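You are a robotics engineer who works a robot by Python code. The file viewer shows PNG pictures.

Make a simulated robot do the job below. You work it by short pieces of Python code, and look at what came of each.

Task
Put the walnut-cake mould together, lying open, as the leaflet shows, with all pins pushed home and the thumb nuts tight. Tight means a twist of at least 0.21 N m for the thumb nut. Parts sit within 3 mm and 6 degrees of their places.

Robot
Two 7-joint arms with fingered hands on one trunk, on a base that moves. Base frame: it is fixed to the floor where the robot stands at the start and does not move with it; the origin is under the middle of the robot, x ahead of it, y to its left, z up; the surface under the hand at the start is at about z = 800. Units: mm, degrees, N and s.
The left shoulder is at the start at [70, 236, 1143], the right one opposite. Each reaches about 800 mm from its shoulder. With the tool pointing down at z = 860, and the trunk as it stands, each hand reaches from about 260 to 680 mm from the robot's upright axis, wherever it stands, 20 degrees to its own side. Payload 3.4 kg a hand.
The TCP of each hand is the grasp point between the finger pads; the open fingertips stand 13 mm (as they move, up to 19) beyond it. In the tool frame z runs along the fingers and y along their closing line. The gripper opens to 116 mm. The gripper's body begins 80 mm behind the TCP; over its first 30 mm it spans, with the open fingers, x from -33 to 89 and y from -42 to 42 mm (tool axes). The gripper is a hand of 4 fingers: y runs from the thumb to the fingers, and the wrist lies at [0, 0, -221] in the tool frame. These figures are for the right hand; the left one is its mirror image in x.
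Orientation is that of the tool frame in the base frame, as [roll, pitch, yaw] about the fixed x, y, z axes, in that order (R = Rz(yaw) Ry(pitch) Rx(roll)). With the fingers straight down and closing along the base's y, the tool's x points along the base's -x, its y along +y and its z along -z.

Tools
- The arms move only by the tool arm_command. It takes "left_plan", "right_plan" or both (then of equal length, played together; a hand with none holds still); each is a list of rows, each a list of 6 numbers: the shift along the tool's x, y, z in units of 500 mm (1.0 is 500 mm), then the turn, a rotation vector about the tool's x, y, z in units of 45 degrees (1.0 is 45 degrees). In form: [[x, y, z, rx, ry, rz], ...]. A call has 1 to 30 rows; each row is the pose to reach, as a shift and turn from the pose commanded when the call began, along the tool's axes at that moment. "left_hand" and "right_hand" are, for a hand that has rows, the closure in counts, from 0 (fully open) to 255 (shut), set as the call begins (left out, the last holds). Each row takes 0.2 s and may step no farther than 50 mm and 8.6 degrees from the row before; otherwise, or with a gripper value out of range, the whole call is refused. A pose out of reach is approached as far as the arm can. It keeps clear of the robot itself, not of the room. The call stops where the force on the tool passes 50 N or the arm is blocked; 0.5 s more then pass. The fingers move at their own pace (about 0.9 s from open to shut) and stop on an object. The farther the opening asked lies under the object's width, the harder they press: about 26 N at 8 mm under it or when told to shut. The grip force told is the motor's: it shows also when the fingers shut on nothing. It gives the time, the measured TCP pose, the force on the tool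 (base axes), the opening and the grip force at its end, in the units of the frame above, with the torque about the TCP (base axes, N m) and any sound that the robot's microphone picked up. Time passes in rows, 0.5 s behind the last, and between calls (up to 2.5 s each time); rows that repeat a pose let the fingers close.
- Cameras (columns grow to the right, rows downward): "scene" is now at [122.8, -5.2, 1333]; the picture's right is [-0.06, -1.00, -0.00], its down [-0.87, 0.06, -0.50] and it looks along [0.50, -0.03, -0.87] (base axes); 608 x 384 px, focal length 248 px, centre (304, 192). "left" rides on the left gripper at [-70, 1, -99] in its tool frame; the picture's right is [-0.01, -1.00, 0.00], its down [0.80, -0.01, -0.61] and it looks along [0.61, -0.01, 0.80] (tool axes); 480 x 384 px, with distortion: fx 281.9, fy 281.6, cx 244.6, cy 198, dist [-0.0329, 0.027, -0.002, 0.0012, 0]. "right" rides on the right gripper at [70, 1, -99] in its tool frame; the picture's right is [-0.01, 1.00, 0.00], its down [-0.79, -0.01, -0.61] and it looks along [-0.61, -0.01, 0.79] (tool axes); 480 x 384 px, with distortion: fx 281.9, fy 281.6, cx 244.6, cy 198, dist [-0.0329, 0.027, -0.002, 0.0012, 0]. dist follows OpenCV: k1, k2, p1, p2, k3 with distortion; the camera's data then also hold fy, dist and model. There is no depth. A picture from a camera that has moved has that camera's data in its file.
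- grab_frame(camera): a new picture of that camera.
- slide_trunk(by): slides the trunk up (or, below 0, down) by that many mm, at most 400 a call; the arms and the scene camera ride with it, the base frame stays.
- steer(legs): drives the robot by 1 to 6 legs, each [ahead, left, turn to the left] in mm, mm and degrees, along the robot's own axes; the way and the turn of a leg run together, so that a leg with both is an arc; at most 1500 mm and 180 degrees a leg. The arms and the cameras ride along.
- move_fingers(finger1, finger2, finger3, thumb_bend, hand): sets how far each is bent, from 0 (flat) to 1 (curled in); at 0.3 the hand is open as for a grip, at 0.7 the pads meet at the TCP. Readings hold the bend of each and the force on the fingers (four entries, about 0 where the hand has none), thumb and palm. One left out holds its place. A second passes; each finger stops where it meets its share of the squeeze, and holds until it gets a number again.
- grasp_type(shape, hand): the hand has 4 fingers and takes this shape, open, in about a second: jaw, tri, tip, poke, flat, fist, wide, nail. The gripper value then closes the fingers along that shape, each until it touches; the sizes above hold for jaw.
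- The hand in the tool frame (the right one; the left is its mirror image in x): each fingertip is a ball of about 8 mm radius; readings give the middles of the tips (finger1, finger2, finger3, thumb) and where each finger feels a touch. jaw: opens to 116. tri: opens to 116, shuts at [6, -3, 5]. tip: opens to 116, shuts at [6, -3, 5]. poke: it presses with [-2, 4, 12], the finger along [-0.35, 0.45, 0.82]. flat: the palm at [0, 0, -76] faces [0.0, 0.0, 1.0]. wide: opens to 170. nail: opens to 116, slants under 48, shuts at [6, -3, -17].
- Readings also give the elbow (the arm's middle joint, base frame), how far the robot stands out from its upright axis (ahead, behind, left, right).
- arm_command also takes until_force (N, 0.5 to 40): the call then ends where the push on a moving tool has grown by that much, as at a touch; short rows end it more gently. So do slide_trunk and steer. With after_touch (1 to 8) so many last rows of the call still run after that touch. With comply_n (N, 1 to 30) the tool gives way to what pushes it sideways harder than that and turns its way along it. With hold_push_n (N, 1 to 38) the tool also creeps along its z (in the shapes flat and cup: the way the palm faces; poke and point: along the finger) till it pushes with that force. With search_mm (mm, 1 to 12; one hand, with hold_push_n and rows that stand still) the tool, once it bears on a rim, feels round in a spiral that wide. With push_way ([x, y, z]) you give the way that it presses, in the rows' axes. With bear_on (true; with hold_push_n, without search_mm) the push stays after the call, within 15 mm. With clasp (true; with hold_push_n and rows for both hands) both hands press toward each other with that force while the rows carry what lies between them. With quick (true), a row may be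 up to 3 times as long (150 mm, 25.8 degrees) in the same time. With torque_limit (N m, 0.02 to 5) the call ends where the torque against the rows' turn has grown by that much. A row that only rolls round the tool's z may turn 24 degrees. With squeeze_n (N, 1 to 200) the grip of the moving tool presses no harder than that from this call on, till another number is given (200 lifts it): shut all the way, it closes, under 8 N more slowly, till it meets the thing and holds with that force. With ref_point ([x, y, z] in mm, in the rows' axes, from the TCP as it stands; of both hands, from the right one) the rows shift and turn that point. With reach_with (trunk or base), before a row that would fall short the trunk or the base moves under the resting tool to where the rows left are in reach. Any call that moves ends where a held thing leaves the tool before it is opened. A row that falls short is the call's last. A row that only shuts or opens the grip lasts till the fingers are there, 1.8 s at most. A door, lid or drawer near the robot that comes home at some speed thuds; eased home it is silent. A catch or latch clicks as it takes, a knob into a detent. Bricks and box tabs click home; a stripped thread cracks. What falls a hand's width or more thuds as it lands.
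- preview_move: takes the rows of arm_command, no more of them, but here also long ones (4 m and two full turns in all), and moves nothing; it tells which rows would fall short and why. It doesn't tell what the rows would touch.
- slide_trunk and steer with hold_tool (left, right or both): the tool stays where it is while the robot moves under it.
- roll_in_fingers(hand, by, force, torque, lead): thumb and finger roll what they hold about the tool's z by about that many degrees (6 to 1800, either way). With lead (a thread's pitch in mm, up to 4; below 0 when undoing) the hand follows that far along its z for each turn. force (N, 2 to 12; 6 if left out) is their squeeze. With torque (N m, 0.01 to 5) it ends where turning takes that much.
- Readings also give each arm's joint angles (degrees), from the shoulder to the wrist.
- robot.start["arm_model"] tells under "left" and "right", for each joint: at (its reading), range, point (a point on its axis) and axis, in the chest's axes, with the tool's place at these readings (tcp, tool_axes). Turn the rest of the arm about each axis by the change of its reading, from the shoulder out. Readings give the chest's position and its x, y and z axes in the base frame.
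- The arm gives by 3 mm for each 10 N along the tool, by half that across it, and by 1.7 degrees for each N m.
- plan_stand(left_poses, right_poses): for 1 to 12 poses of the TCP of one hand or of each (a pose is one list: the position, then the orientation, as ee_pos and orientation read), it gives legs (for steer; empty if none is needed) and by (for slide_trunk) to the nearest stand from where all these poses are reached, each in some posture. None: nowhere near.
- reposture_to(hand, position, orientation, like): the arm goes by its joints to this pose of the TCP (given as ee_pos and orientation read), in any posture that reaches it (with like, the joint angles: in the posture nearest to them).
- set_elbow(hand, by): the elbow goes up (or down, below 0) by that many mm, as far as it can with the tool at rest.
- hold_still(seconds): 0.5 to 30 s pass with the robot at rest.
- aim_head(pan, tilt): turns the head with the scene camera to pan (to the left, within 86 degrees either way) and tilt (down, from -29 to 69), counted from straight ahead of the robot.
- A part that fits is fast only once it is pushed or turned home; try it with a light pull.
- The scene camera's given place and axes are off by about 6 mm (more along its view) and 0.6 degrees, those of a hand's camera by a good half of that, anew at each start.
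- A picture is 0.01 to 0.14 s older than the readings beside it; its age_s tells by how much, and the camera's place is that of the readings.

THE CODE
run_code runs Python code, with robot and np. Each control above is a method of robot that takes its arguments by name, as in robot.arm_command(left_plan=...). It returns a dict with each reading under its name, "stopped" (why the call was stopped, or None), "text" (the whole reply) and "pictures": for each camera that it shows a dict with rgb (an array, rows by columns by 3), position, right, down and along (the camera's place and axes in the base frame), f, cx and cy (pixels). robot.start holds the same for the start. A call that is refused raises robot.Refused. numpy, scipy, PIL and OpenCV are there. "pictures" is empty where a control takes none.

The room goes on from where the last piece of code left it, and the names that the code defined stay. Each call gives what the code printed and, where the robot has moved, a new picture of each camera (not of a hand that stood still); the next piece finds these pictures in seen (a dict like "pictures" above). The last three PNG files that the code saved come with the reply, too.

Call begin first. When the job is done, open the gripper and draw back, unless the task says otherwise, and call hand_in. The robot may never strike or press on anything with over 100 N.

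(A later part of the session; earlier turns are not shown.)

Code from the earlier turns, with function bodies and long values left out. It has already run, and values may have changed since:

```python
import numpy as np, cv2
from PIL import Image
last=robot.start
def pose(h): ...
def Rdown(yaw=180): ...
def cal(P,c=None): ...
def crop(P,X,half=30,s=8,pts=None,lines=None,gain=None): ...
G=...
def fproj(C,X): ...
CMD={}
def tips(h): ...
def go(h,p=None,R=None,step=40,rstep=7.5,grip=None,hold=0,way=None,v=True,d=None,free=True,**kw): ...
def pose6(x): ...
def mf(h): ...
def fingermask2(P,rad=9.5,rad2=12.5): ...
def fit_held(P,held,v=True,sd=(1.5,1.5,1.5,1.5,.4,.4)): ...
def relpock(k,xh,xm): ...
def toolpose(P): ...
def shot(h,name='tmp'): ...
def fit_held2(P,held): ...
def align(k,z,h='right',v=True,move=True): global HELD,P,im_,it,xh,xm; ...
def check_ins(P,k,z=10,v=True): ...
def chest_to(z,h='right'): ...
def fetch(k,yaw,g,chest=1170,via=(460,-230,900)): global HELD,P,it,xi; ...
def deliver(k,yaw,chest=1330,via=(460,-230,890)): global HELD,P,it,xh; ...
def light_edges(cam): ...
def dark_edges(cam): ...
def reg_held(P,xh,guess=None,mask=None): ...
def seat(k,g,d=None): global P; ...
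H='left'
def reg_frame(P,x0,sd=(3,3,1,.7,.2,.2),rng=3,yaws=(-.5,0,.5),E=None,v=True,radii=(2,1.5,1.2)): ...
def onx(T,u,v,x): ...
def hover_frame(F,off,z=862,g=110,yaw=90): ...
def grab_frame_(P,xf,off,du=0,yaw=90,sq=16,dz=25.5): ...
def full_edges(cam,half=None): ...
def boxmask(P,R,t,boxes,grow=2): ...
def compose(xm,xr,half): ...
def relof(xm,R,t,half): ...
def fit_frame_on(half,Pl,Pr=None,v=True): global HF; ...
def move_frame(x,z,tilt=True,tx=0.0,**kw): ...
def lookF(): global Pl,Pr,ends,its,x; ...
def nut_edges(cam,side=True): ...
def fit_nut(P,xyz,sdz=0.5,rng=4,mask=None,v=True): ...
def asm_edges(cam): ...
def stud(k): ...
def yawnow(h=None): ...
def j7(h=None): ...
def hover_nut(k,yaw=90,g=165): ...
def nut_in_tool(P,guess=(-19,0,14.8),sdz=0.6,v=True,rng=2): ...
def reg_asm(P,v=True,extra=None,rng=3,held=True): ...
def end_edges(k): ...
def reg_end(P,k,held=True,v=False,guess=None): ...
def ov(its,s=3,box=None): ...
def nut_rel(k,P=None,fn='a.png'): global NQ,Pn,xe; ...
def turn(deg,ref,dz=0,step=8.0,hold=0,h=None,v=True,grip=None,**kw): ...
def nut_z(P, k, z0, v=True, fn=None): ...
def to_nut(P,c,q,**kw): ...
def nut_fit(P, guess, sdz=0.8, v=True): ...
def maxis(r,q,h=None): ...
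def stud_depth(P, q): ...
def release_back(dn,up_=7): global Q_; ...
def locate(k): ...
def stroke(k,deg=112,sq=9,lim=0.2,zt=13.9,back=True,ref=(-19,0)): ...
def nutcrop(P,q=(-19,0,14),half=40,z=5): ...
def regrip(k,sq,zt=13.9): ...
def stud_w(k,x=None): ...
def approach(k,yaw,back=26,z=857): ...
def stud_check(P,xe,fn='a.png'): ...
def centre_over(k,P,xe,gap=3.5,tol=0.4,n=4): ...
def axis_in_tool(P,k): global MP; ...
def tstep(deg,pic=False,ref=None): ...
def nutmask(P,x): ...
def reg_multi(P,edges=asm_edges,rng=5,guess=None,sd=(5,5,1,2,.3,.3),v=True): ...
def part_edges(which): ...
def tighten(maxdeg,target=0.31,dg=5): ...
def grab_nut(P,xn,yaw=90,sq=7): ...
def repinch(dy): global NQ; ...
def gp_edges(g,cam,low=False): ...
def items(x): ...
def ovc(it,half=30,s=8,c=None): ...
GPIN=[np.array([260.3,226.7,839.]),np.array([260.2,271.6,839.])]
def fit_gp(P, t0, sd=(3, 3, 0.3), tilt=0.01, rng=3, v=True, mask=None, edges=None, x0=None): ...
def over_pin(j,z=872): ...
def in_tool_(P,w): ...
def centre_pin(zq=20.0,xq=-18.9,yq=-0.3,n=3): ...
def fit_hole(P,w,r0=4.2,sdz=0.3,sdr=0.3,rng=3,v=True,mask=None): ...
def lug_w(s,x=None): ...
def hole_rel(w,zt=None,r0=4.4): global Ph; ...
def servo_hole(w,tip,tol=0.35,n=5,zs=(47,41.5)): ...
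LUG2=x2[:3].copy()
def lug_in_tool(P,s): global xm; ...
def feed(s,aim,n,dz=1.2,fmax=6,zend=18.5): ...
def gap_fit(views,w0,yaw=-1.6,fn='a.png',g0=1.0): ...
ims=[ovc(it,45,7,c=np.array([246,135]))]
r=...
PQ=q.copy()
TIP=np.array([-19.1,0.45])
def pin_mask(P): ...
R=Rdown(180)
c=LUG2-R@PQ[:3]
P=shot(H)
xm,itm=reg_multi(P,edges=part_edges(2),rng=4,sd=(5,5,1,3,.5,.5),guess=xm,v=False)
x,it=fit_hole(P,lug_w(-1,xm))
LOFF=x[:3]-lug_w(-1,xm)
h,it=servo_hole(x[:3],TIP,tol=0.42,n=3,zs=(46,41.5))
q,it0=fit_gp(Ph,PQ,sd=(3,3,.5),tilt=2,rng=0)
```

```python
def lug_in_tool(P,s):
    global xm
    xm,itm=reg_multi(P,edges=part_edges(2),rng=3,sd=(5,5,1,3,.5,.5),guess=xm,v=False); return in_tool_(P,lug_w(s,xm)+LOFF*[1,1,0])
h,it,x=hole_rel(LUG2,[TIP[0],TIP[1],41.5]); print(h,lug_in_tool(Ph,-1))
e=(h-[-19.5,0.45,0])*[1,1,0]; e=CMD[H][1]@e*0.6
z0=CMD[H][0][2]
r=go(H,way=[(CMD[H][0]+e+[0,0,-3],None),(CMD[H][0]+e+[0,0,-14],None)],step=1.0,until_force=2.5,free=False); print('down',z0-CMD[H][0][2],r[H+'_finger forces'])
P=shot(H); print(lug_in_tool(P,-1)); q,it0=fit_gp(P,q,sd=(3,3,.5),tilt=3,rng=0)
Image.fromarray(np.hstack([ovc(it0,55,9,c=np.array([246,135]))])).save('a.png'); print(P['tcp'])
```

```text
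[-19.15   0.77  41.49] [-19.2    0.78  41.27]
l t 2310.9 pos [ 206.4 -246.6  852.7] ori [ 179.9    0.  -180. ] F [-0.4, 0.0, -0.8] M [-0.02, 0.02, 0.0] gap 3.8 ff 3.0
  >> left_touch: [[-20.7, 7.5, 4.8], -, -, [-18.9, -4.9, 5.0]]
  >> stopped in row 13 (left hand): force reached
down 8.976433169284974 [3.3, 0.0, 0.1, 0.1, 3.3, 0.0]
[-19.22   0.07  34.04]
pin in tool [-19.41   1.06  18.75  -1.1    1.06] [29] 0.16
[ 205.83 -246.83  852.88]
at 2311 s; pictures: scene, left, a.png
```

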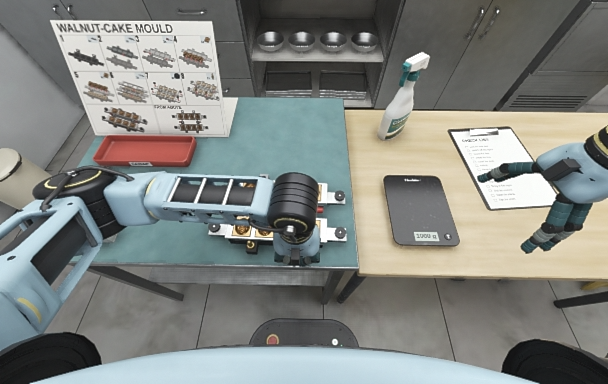

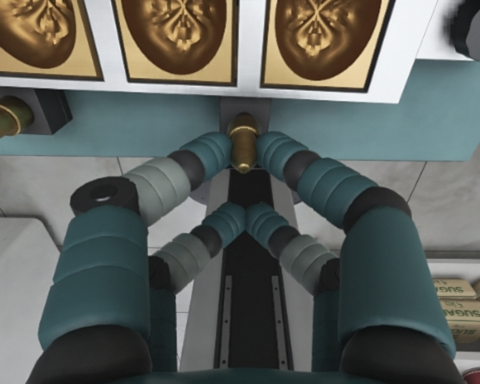

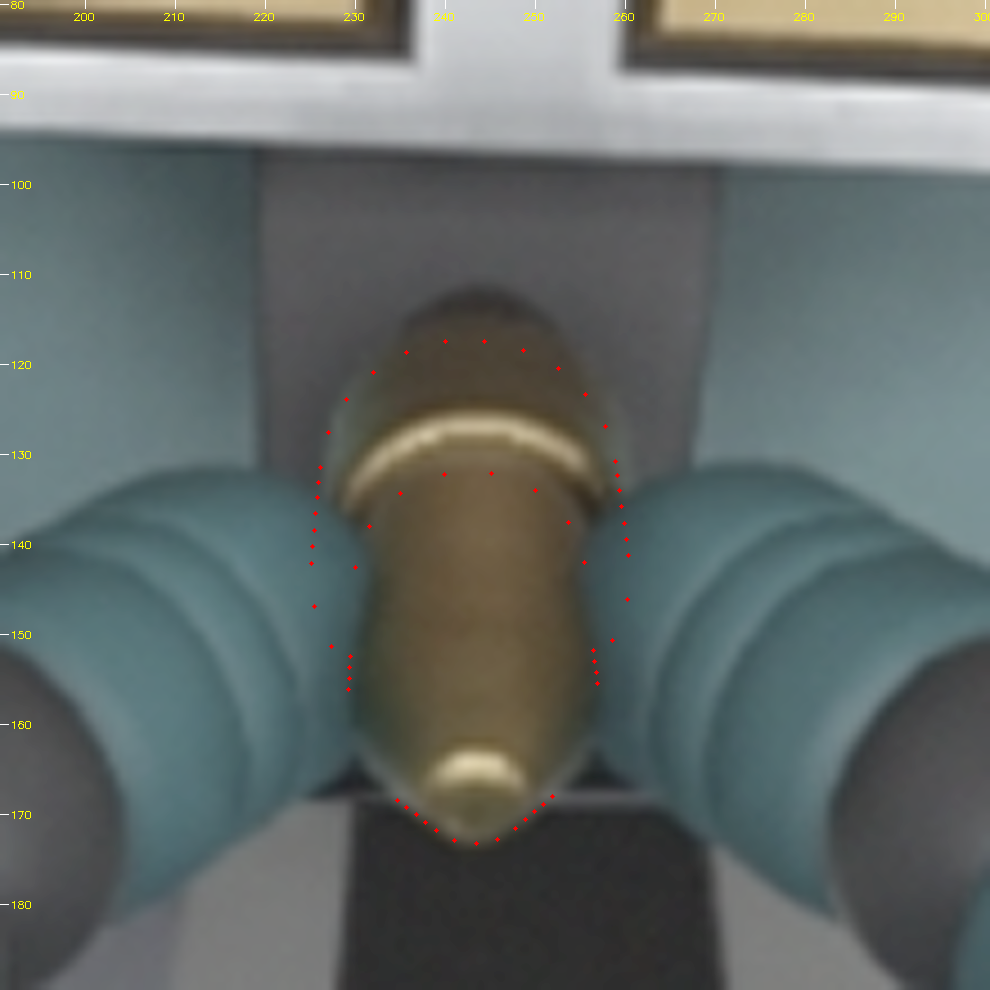

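```python
def feed(s,aim,n,dz=1.2,fmax=6,zend=18.5):
    P=shot(H); h=lug_in_tool(P,s); snap_=False
    for i in range(n):
        e=np.clip((h[:2]-aim)*0.5,-.6,.6)
        r=go(H,d=CMD[H][1]@np.r_[e,dz],step=0.5,hold=3,free=False,v=False); P=shot(H); h=lug_in_tool(P,s); F=mf(H)
        print(h,F,r[H+'_touch'][0],r[H+'_touch'][3],r[H+'_finger forces'][0],r[H+'_finger forces'][4],r.get('heard',''))
        if i%3==2: ims.append(crop(P,[244,135],45,6,gain=0.7))
        if F[2]>fmax or h[2]<zend or r[H+'_touch'][0] is None: break
    ims.append(crop(P,[244,135],45,6,gain=0.7)); return P,h
ims=[]; P,h=feed(-1,np.array([-19.8,0.5]),6,dz=1.1,fmax=4.5); Image.fromarray(np.hstack(ims[-3:])).save('a.png')
```

```text
[-19.4    0.81  34.05] [0.16 0.38 0.27] [-19.5, 7.1, 5.2] [-19.2, -5.4, 3.8] 3.9 3.3 
[-19.91   0.41  32.07] [-0.21 -0.37  2.85] [-18.6, 6.9, 6.2] [-20.2, -5.2, 5.9] 5.8 5.5 
[-18.77  -0.15  32.8 ] [ 0.06 -0.22  1.15] [-19.8, 6.4, 6.2] [-19.9, -4.9, 5.4] 3.8 3.8 
[-20.6    0.82  29.48] [0.32 0.44 3.06] [-19.4, 7.0, 5.9] [-19.9, -4.7, 4.9] 6.4 5.1 
[-20.1    0.66  29.11] [-0.3   1.3   3.88] [-19.4, 6.7, 5.7] [-19.7, -5.0, 6.7] 6.6 5.6 
[-19.46   0.53  29.02] [-0.22  0.8   3.6 ] [-19.5, 7.0, 6.3] [-19.9, -4.7, 5.8] 6.6 5.7
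at 2319 s; pictures: scene, left, a.png
```

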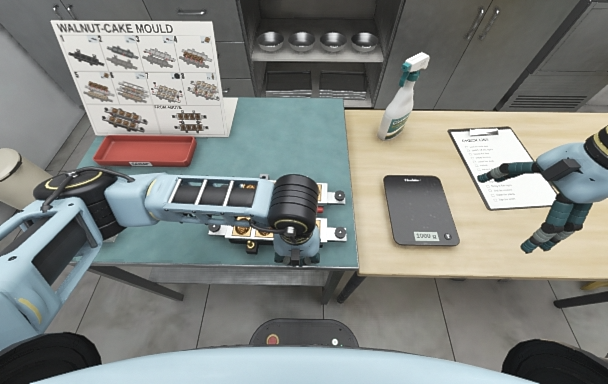

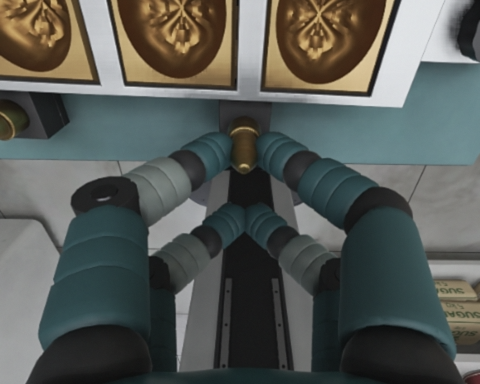

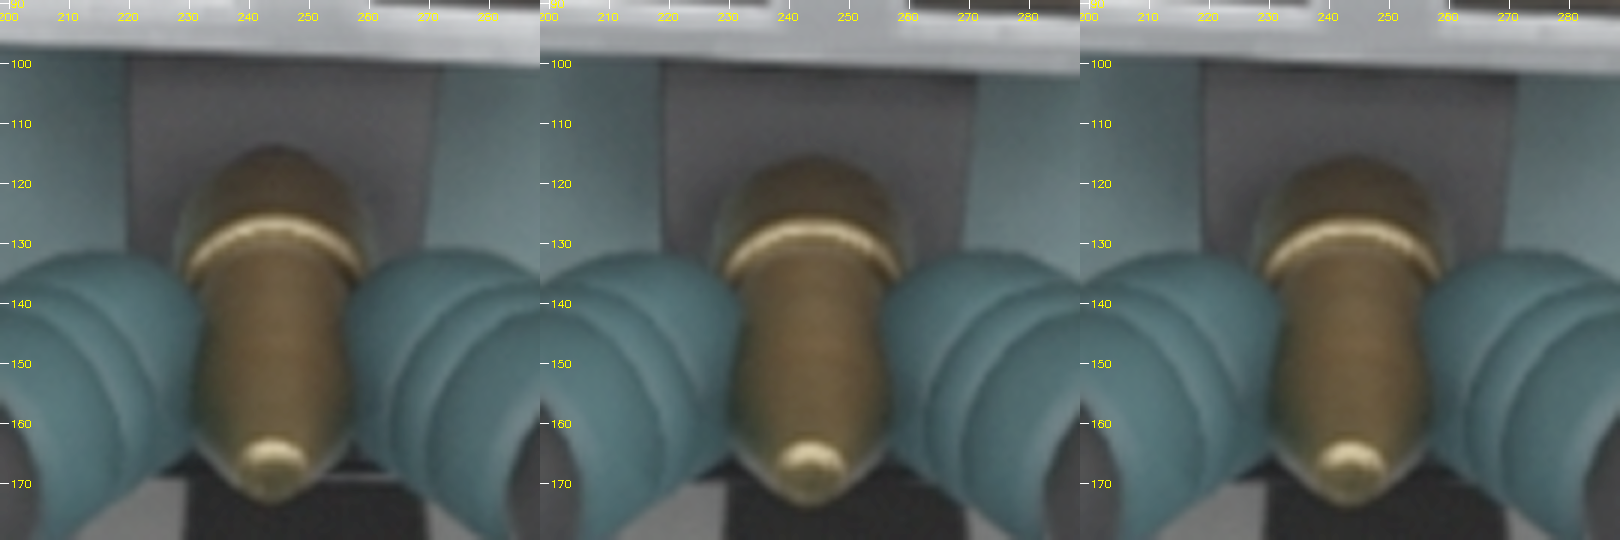

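```python
ims=[]; P,h=feed(-1,np.array([-19.7,0.5]),14,dz=1.4,fmax=20,zend=18); Image.fromarray(np.hstack(ims[-3:])).save('a.png')
```

```text
[-19.42   0.3   29.12] [0.22 1.25 5.99] [-19.1, 6.3, 6.6] [-20.9, -4.6, 6.5] 8.0 5.9 
[-19.92   0.73  27.25] [0.01 1.28 7.16] [-19.5, 6.8, 7.5] [-19.8, -4.8, 5.3] 8.6 6.4 
[-18.86   0.27  27.79] [-0.05  0.63  8.02] [-18.6, 6.1, 7.7] [-20.1, -6.2, 5.9] 9.3 7.6 
[-18.96   0.19  27.34] [ 0.18  1.36 10.05] [-18.4, 6.5, 7.6] [-20.3, -5.7, 5.7] 10.1 8.0 
[-19.06   0.01  24.13] [0.63 1.16 7.4 ] [-19.1, 7.2, 6.5] [-20.1, -5.8, 5.9] 9.0 7.7 snap
[-19.37  -0.06  24.05] [2.01 0.58 9.16] [-19.2, 7.1, 6.8] [-20.7, -5.8, 6.2] 8.9 8.0 
[-19.34   0.53  23.67] [ 2.3   3.12 11.97] [-18.6, 7.8, 6.7] [-20.3, -4.7, 5.9] 11.6 6.9 
[-19.43   0.34  23.48] [ 2.83  1.97 14.41] [-19.1, 7.8, 6.6] [-20.3, -5.7, 6.7] 12.0 8.8 
[-19.11   0.33  23.34] [ 3.27  1.54 19.8 ] [-19.2, 8.8, 7.4] [-19.8, -5.8, 7.2] 13.9 11.1 
[-19.1    0.33  23.45] [ 3.74  1.46 20.35] [-18.7, 7.7, 6.8] [-19.7, -5.8, 6.6] 13.6 11.0
at 2332 s; pictures: scene, left, a.png
```

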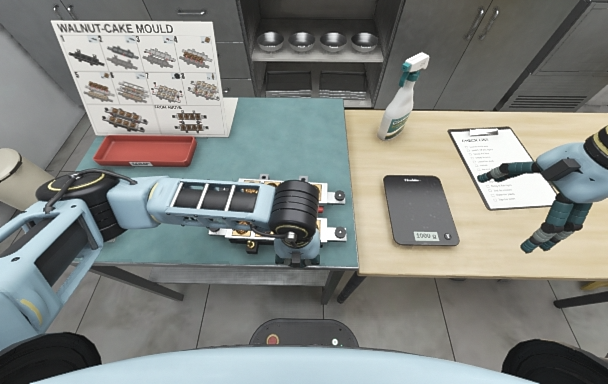

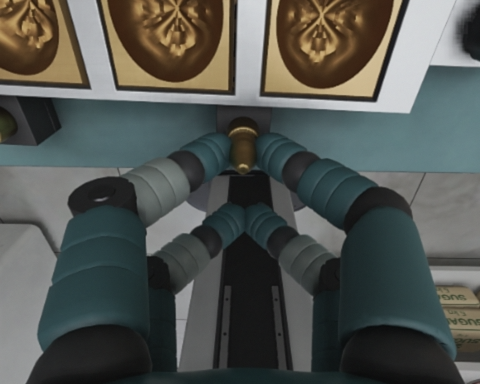

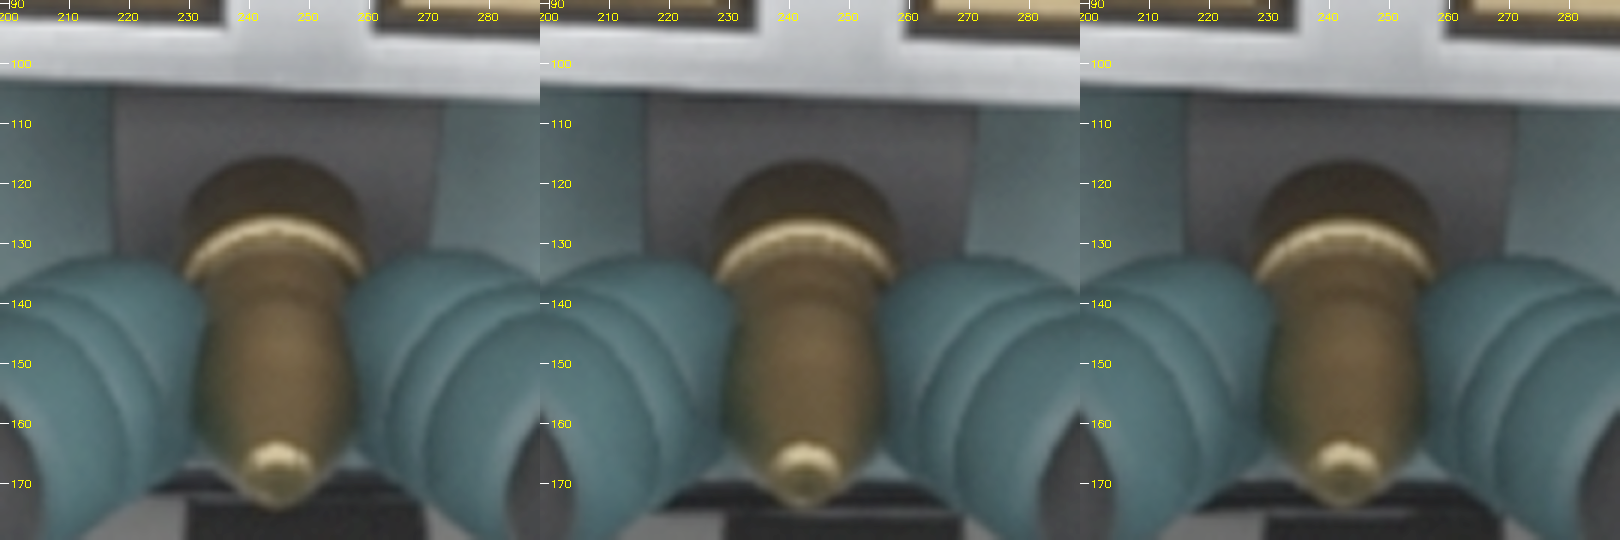

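```python
for i in range(14):
    r=go(H,d=[0,0,1.5 if i<5 else 0.8],step=0.8,hold=3,free=False,v=False); F=mf(H)
    if i>4: print(F,r.get('heard',''))
    if F[2]<-1.8: break
P=shot(H); print(i,F,lug_in_tool(P,-1),r[H+'_finger forces'])
r=go(H,d=[0,0,-0.5],grip=190,hold=5,free=False)
go(H,d=[0,0,45],step=8,v=False)
go(H,[215,-305,875],Rdown(180),step=20,grip=0,hold=2,v=False); V4=shot(H)
go(H,[222,-193,885],Rdown(180),step=20,hold=2,v=False); V5=shot(H)
x=gap_fit([V4,V5],np.r_[LUG2[:2],820.3])
Image.fromarray(cv2.resize(V5['rgb'],None,fx=3,fy=3,interpolation=cv2.INTER_CUBIC)[:700]).save('b.png')
```

```text
[3.33 1.01 4.3 ] 
[2.96 0.49 4.  ] 
[4.27 0.38 2.05] 
[ 3.04  0.08 -0.47] 
[ 2.42  1.27 -1.34] 
[ 1.42  1.86 -1.31] 
[ 0.53  0.53 -3.66] 
11 [ 0.53  0.53 -3.66] [-21.03   0.4   26.48] [4.3, 0.0, 0.0, 0.1, 4.0, 0.0]
l t 2347.0 pos [ 204.9 -247.5  844.7] ori [179.9   0.1 180. ] F [-0.7, -0.9, -0.5] M [0.05, -0.03, -0.02] gap 29.1 ff 0.1
gap 0.09 [  11.98   11.25  226.07 -246.36  225.97 -246.41] [25, 53, 25, 53] 0.23
at 2352 s; pictures: scene, left, a.png, b.png
```

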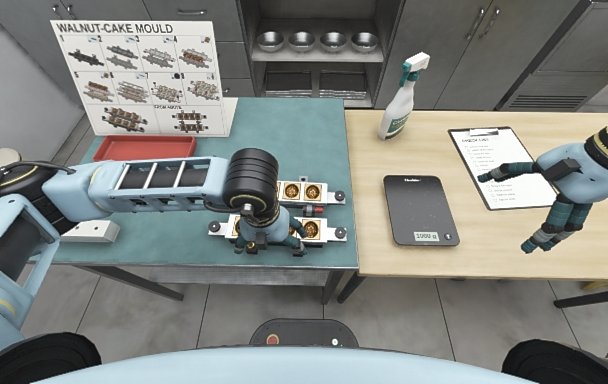

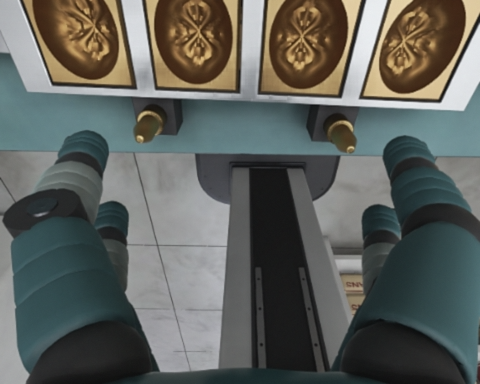

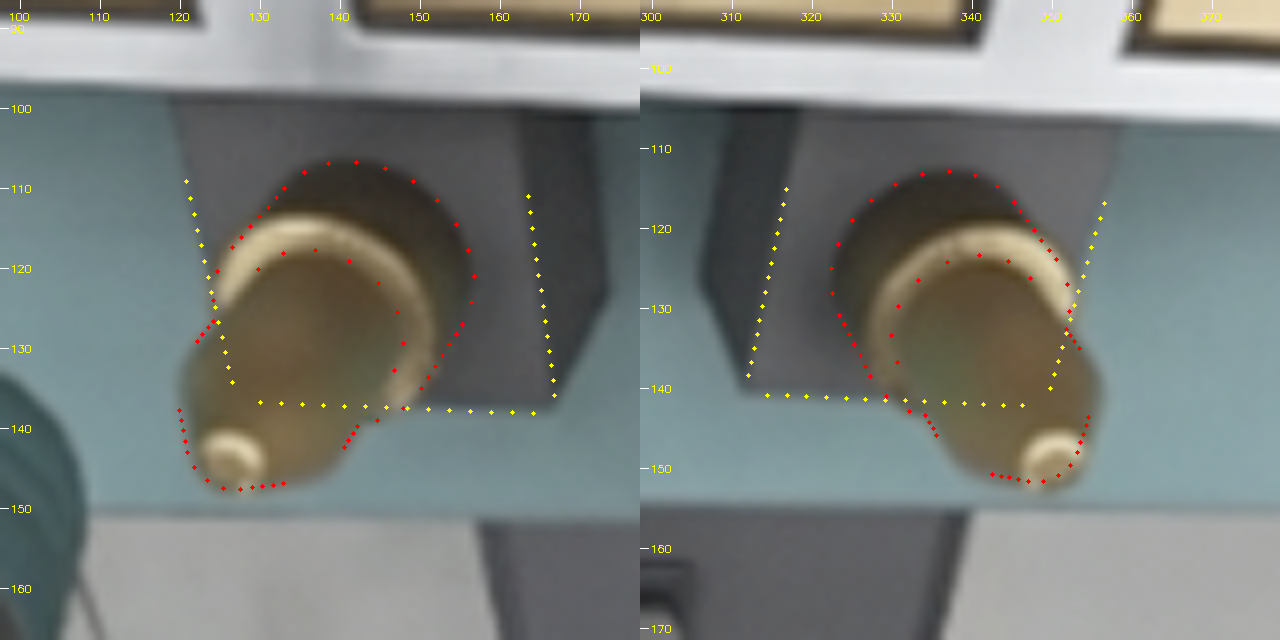

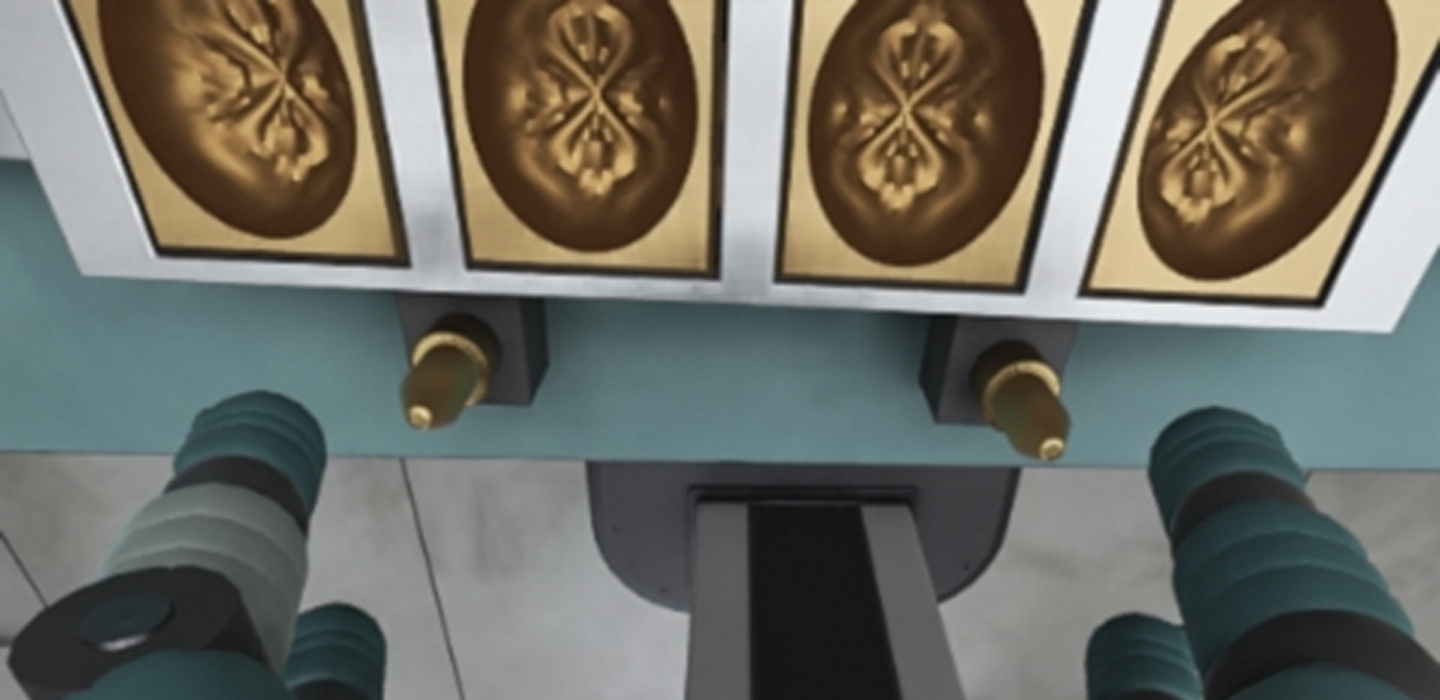

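```python
def w_of(p,x=None):
    R,t=pose6(xm if x is None else x); return t+R@np.array(p,float)
print(xm,G)
HV={}
for s in (1,-1):
    w=w_of([52,89.5*s,31]); go(H,[w[0]-22,w[1],890],Rdown(178.5),step=25,grip=60,v=False); go(H,[w[0]-22,w[1],868],None,step=8,hold=2,until_force=3,v=False)
    HV[s]=shot(H); go(H,d=[0,0,22],v=False)
Image.fromarray(np.hstack([crop(HV[s],fproj(cal(HV[s]),w_of([52,82*s,31])[None])[0],75,6,gain=0.6) for s in (1,-1)])).save('a.png')
```

```text
[ 273.64 -195.66   -0.92  798.27   -1.88   -3.57] {'a': 33, 'b': 110.9, 'hb': 20.0, 'ai': 28.55, 'bi': 25.05, 'pit': 54, 'ul': 45, 'vl': 54, 'rl_d': np.float64(4.000238979193368), 'rl_l': np.float64(5.659586158198244), 'uh': 52, 'zh': 31.4, 'rk': 8.8, 'vh': 75, 'wk': 6.1, 'f0': 6.5, 'f1': 14.5, 'hl': np.float64(20.310802317214947), 'wl': 12.5, 'ta': np.float64(15.856121911240763), 'tb': 166.6, 'th': np.float64(6.0773313300773255), 'vs': 153.0, 'zs': 24.0}
at 2360 s; pictures: scene, left, a.png
```

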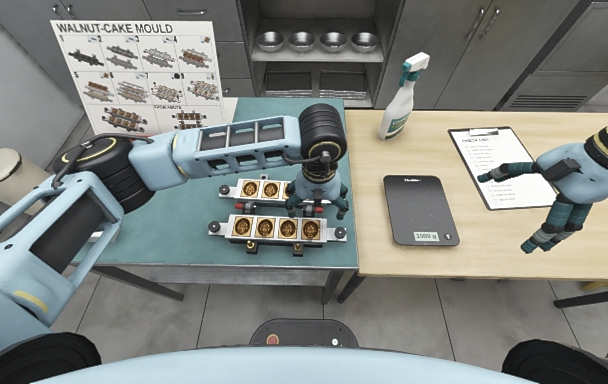

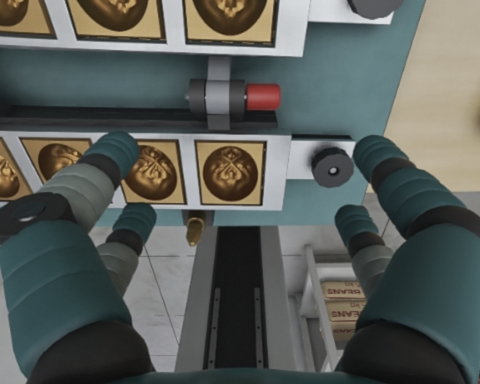

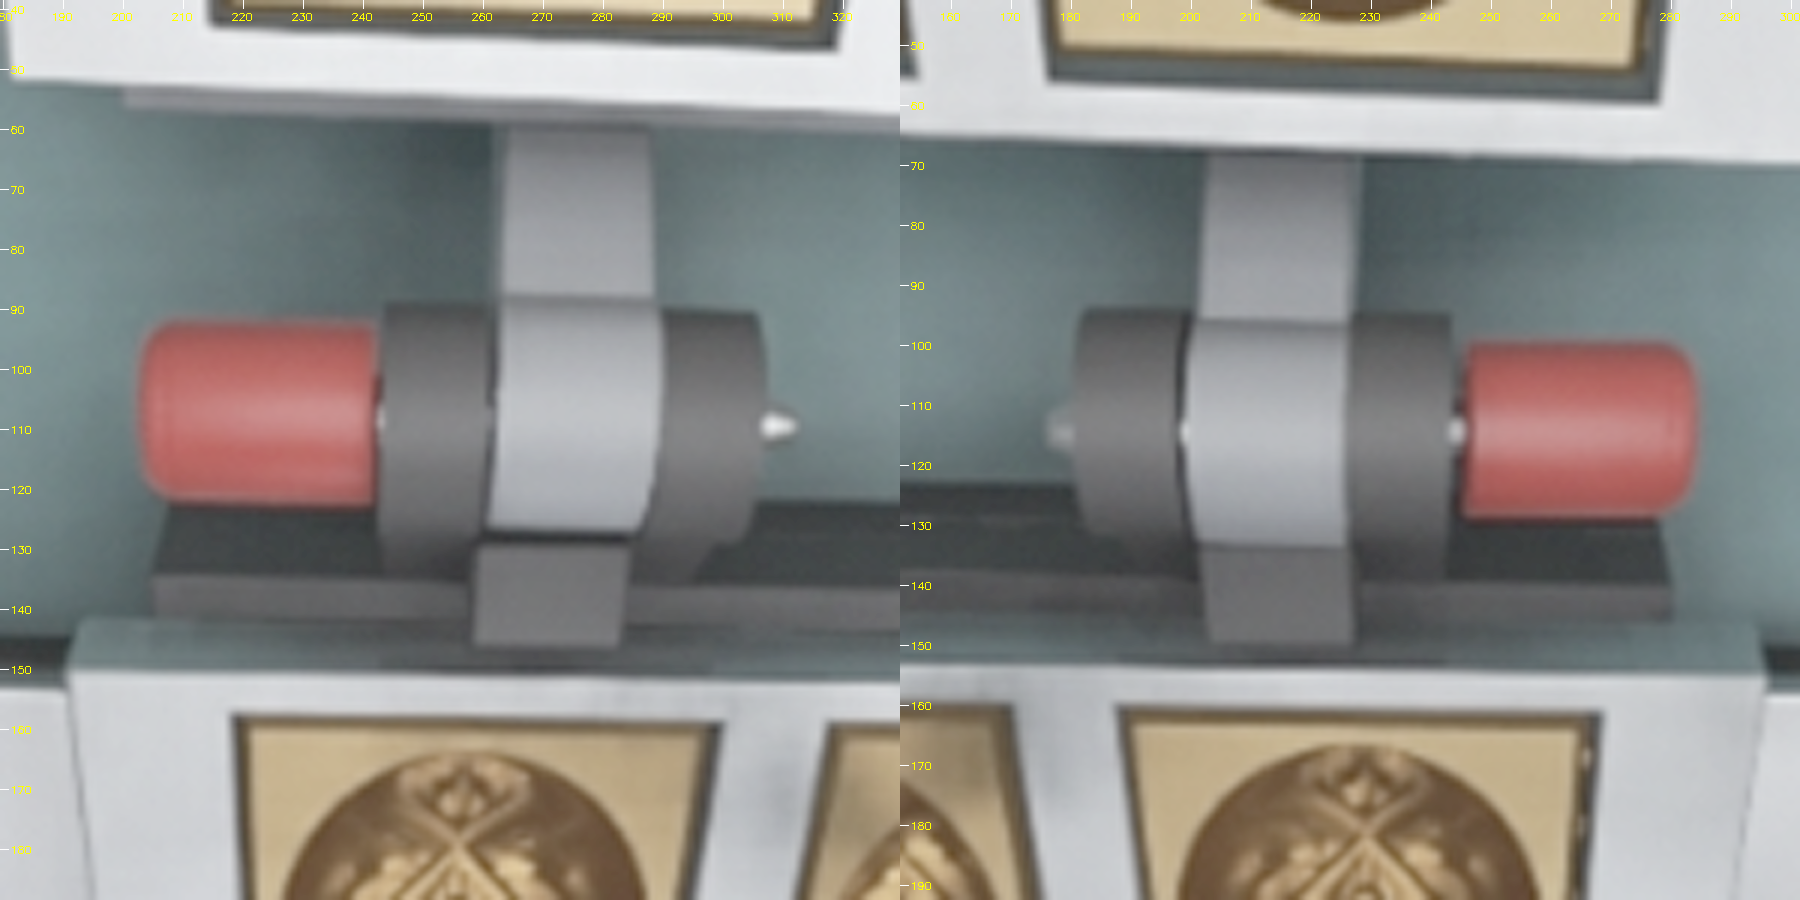

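```python
xm=np.array([273.6,-195.3,-1.6,800.2,0,0]); MP=xm.copy()
P=shot(H); xm,itm=reg_multi(P,edges=part_edges(0),rng=4,sd=(5,5,1,2,.15,.15),guess=xm); xm[4:]=0
R=Rdown(268.4); w=w_of([52,-108.4-8-12,31.4]); c=w-R@[-19,0,4.3]; print(w,c)
go(H,[c[0],c[1],890],R,step=15,grip=255,squeeze_n=10,v=False); print(j7(H))
r=go(H,[c[0],c[1],850],R,step=8,hold=2,until_force=3,v=False)
P=shot(H); x_,itm=reg_multi(P,edges=part_edges(0),rng=4,sd=(5,5,1,2,.15,.15),guess=xm); print(in_tool_(P,w_of([52,-108.4,31.4],x_)),tips(H))
Image.fromarray(ov([itm],3,(0,0,480,300))).save('a.png')
```

```text
10.66 [ 272.58 -196.71   -1.66  800.69   -0.14    0.03] [124] 0.18
10.51 [ 272.55 -196.71   -1.65  800.61   -0.15    0.03] [125] 0.19
10.43 [ 272.61 -196.71   -1.65  800.74   -0.14    0.03] [124] 0.17
[ 320.88 -326.56  832.14] [ 320.35 -345.55  836.44]
75.3
10.44 [ 272.65 -195.59   -1.77  800.79   -0.01    0.01] [18] 0.17
10.07 [ 272.23 -195.87   -1.61  800.06   -0.03    0.02] [19] 0.18
10.01 [ 273.22 -195.7    -1.52  801.74   -0.01    0.02] [20] 0.11
[-41.52  -1.93  17.18] [[-18.9   7.    4.9]
 [ 18.8   5.3   4.1]
 [ 18.5  -5.5   3.4]
 [-17.9  -2.6   3.8]]
at 2365 s; pictures: scene, left, a.png
```

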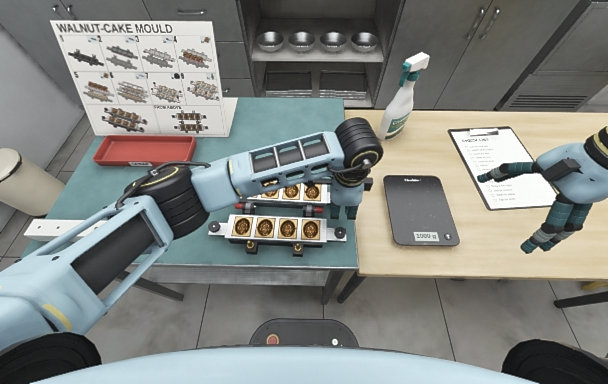

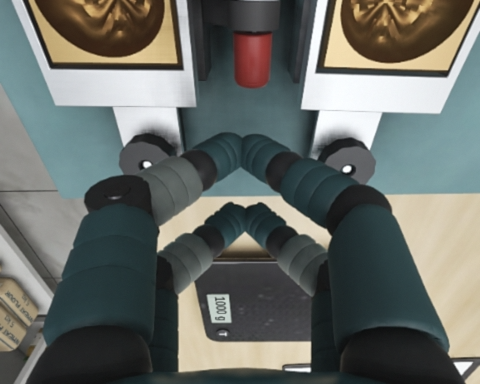

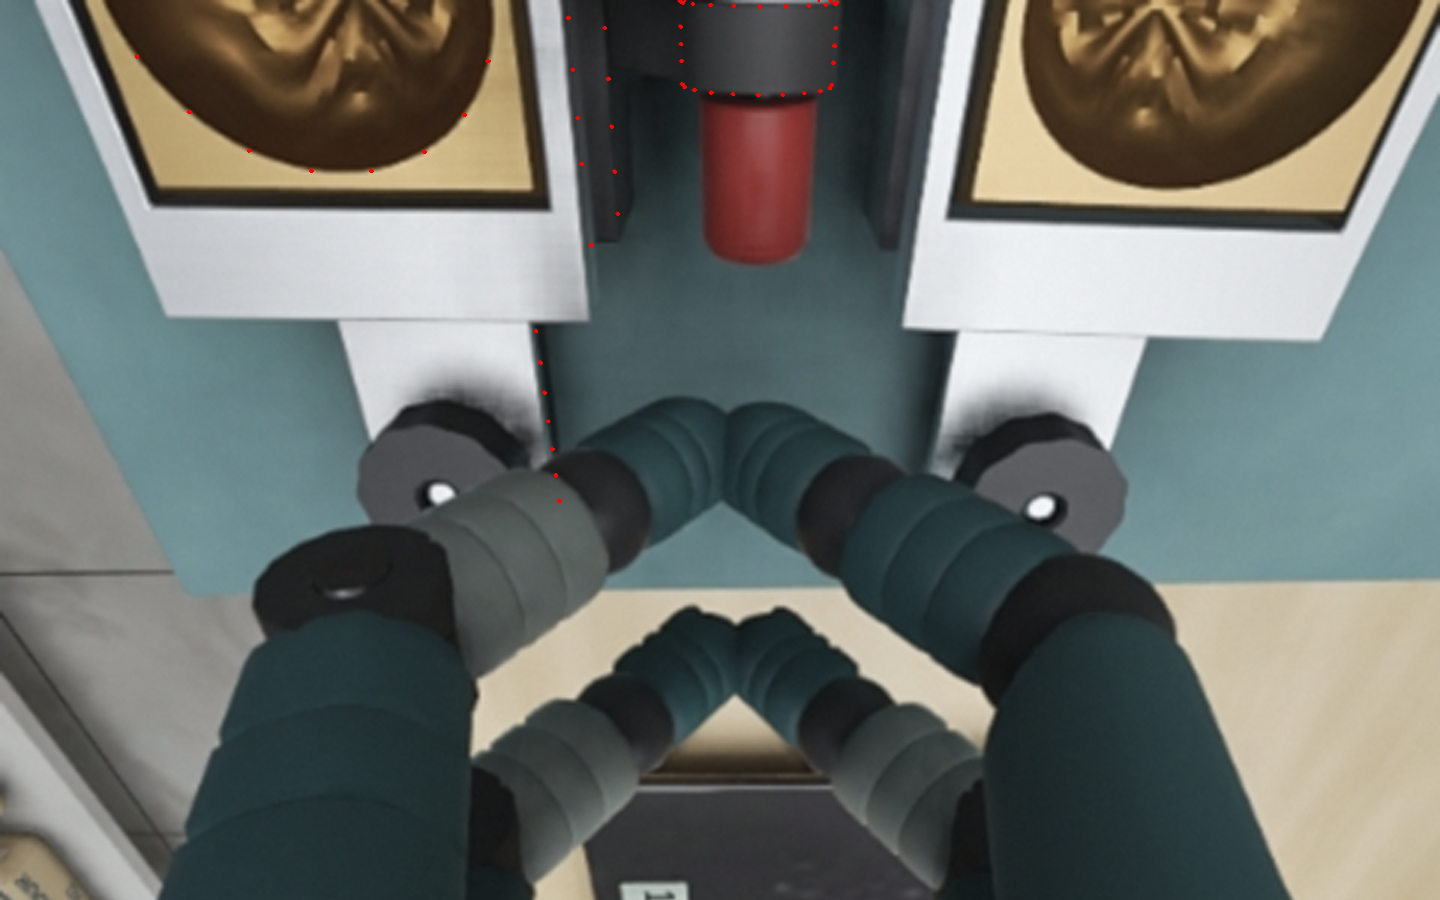

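```python
def push_head(e,fmax=11):
    R=CMD[H][1]; p0=CMD[H][0].copy()
    r=go(H,way=[(p0+R@(e*[0,1,0.5]),None),(p0+R@(e*[0,1,1]),None),(p0+R@e,None)],step=3,hold=2,until_force=3,free=False,v=False); ims.append(shot(H)['rgb'][:200,140:350])
    r=go(H,d=R@[-8,0,0],step=0.6,until_force=2.0,free=False); ims.append(shot(H)['rgb'][:200,140:350])
    for i in range(12):
        r=go(H,d=R@[-0.8,0,0],step=0.4,hold=3,free=False,v=False); F=R.T@mf(H); print(F,r.get('heard',''),r[H+'_touch'])
        if F[0]>fmax: break
    ims.append(shot(H)['rgb'][:200,140:350])
    go(H,d=R@[10,0,0],step=2,free=False,v=False); ims.append(shot(H)['rgb'][:200,140:350])
ims=[]; push_head(np.array([-9.5,-3.6,13.2]))
Image.fromarray(cv2.resize(np.hstack(ims),None,fx=2.3,fy=2.3,interpolation=cv2.INTER_CUBIC)).save('a.png')
```

```text
l t 2370.9 pos [ 324.8 -328.6  836.2] ori [180.    0.1 -91.7] F [-0.1, -0.3, -0.3] M [-0.03, 0.03, 0.01] gap 0.2 ff 4.7
Traceback (most recent call last):
  File "code289", line 10, in <module>
    ims=[]; push_head(np.array([-9.5,-3.6,13.2]))
            ~~~~~~~~~^^^^^^^^^^^^^^^^^^^^^^^^^^^^
  File "code289", line 6, in push_head
    r=go(H,d=R@[-0.8,0,0],step=0.4,hold=3,free=False,v=False); F=R.T@mf(H); print(F,r.get('heard',''),r[H+'_touch'])
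                                                                                                      ~^^^^^^^^^^^^
KeyError: 'left_touch'
at 2373 s; pictures: scene, left
```

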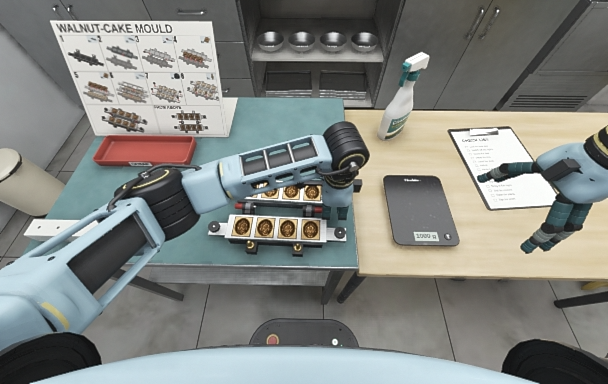

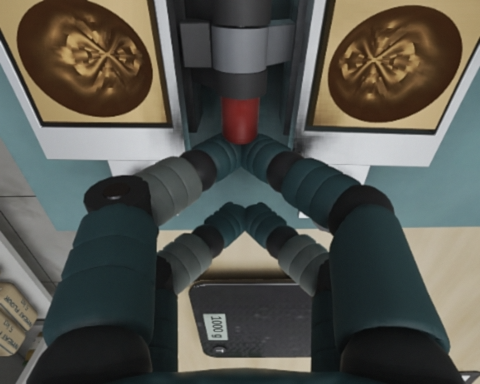

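```python
def push_steps(fmax=11,n=14):
    R=CMD[H][1].copy()
    for i in range(n):
        r=go(H,d=R@[-0.8,0,0],step=0.4,hold=3,free=False,v=False); F=R.T@mf(H); print(F,r.get('heard',''),r.get(H+'_touch'))
        if F[0]>fmax: break
    ims.append(shot(H)['rgb'][:200,140:350])
    go(H,d=R@[10,0,0],step=2,free=False,v=False); ims.append(shot(H)['rgb'][:200,140:350])
push_steps()
Image.fromarray(cv2.resize(np.hstack(ims[-3:]),None,fx=3,fy=3,interpolation=cv2.INTER_CUBIC)).save('a.png')
```

```text
[2.71 0.51 0.28]  None
[ 4.78  0.1  -0.08]  None
[ 5.82  0.98 -0.06]  None
[ 8.22  0.31 -0.16]  None
[11.2  -0.67 -0.24]  None
at 2380 s; pictures: scene, left, a.png
```

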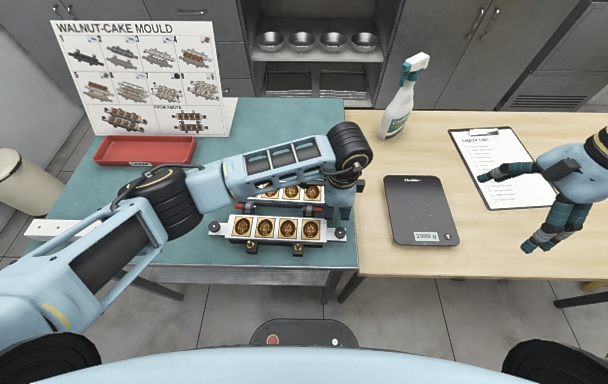

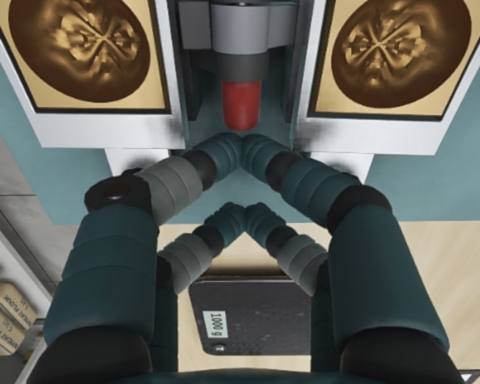

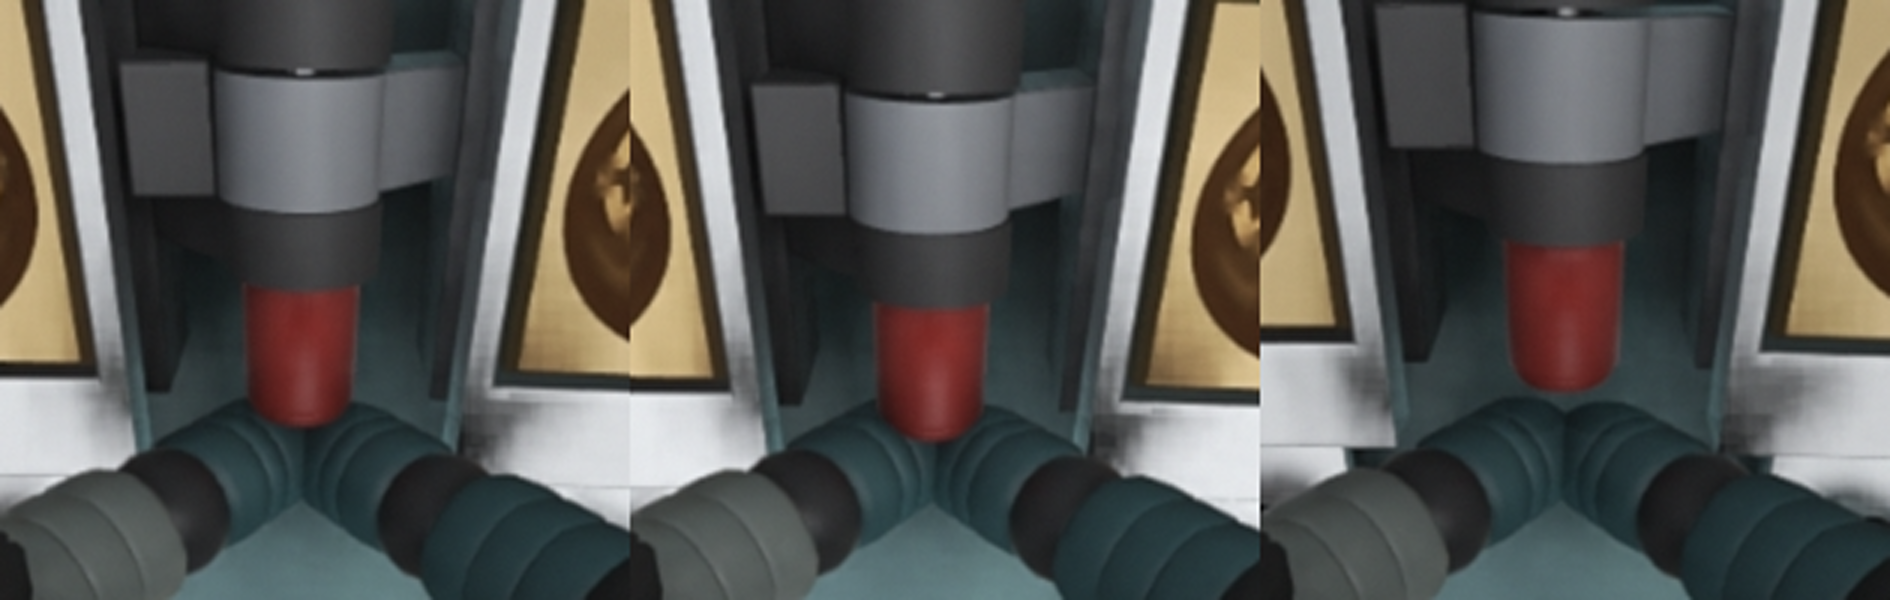

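```python
go(H,d=[0,0,60],step=12,v=False)
go(H,[325,-200,900],Rdown(180),step=25,v=False)
R=Rdown(88.4); w=w_of([52,107.5+8+12,31.4]); c=w-R@[-19,0,4.3]
go(H,[c[0],c[1],895],R,step=20,v=False); print(j7(H))
r=go(H,[c[0],c[1],850],R,step=8,hold=2,until_force=3,v=False)
P=shot(H); x_,itm=reg_multi(P,edges=part_edges(0),rng=4,sd=(5,5,.7,2,.15,.15),guess=xm); hq=in_tool_(P,w_of([52,107.5,31.4],x_)); print(hq,tips(H))
Image.fromarray(ov([itm],3,(0,0,480,300))).save('a.png')
```

```text
-124.2
10.69 [ 273.01 -193.35   -1.76  801.91    0.01   -0.02] [35] 0.13
10.63 [ 272.94 -193.31   -1.8   801.82    0.01   -0.02] [35] 0.14
10.56 [ 271.46 -192.55   -1.37  798.49   -0.01   -0.  ] [29] 0.21
[-35.55   1.84  16.47] [[-19.1   6.4   5.3]
 [ 19.    5.5   4.2]
 [ 18.7  -6.6   4.8]
 [-18.3  -2.8   4.5]]
at 2390 s; pictures: scene, left, a.png
```

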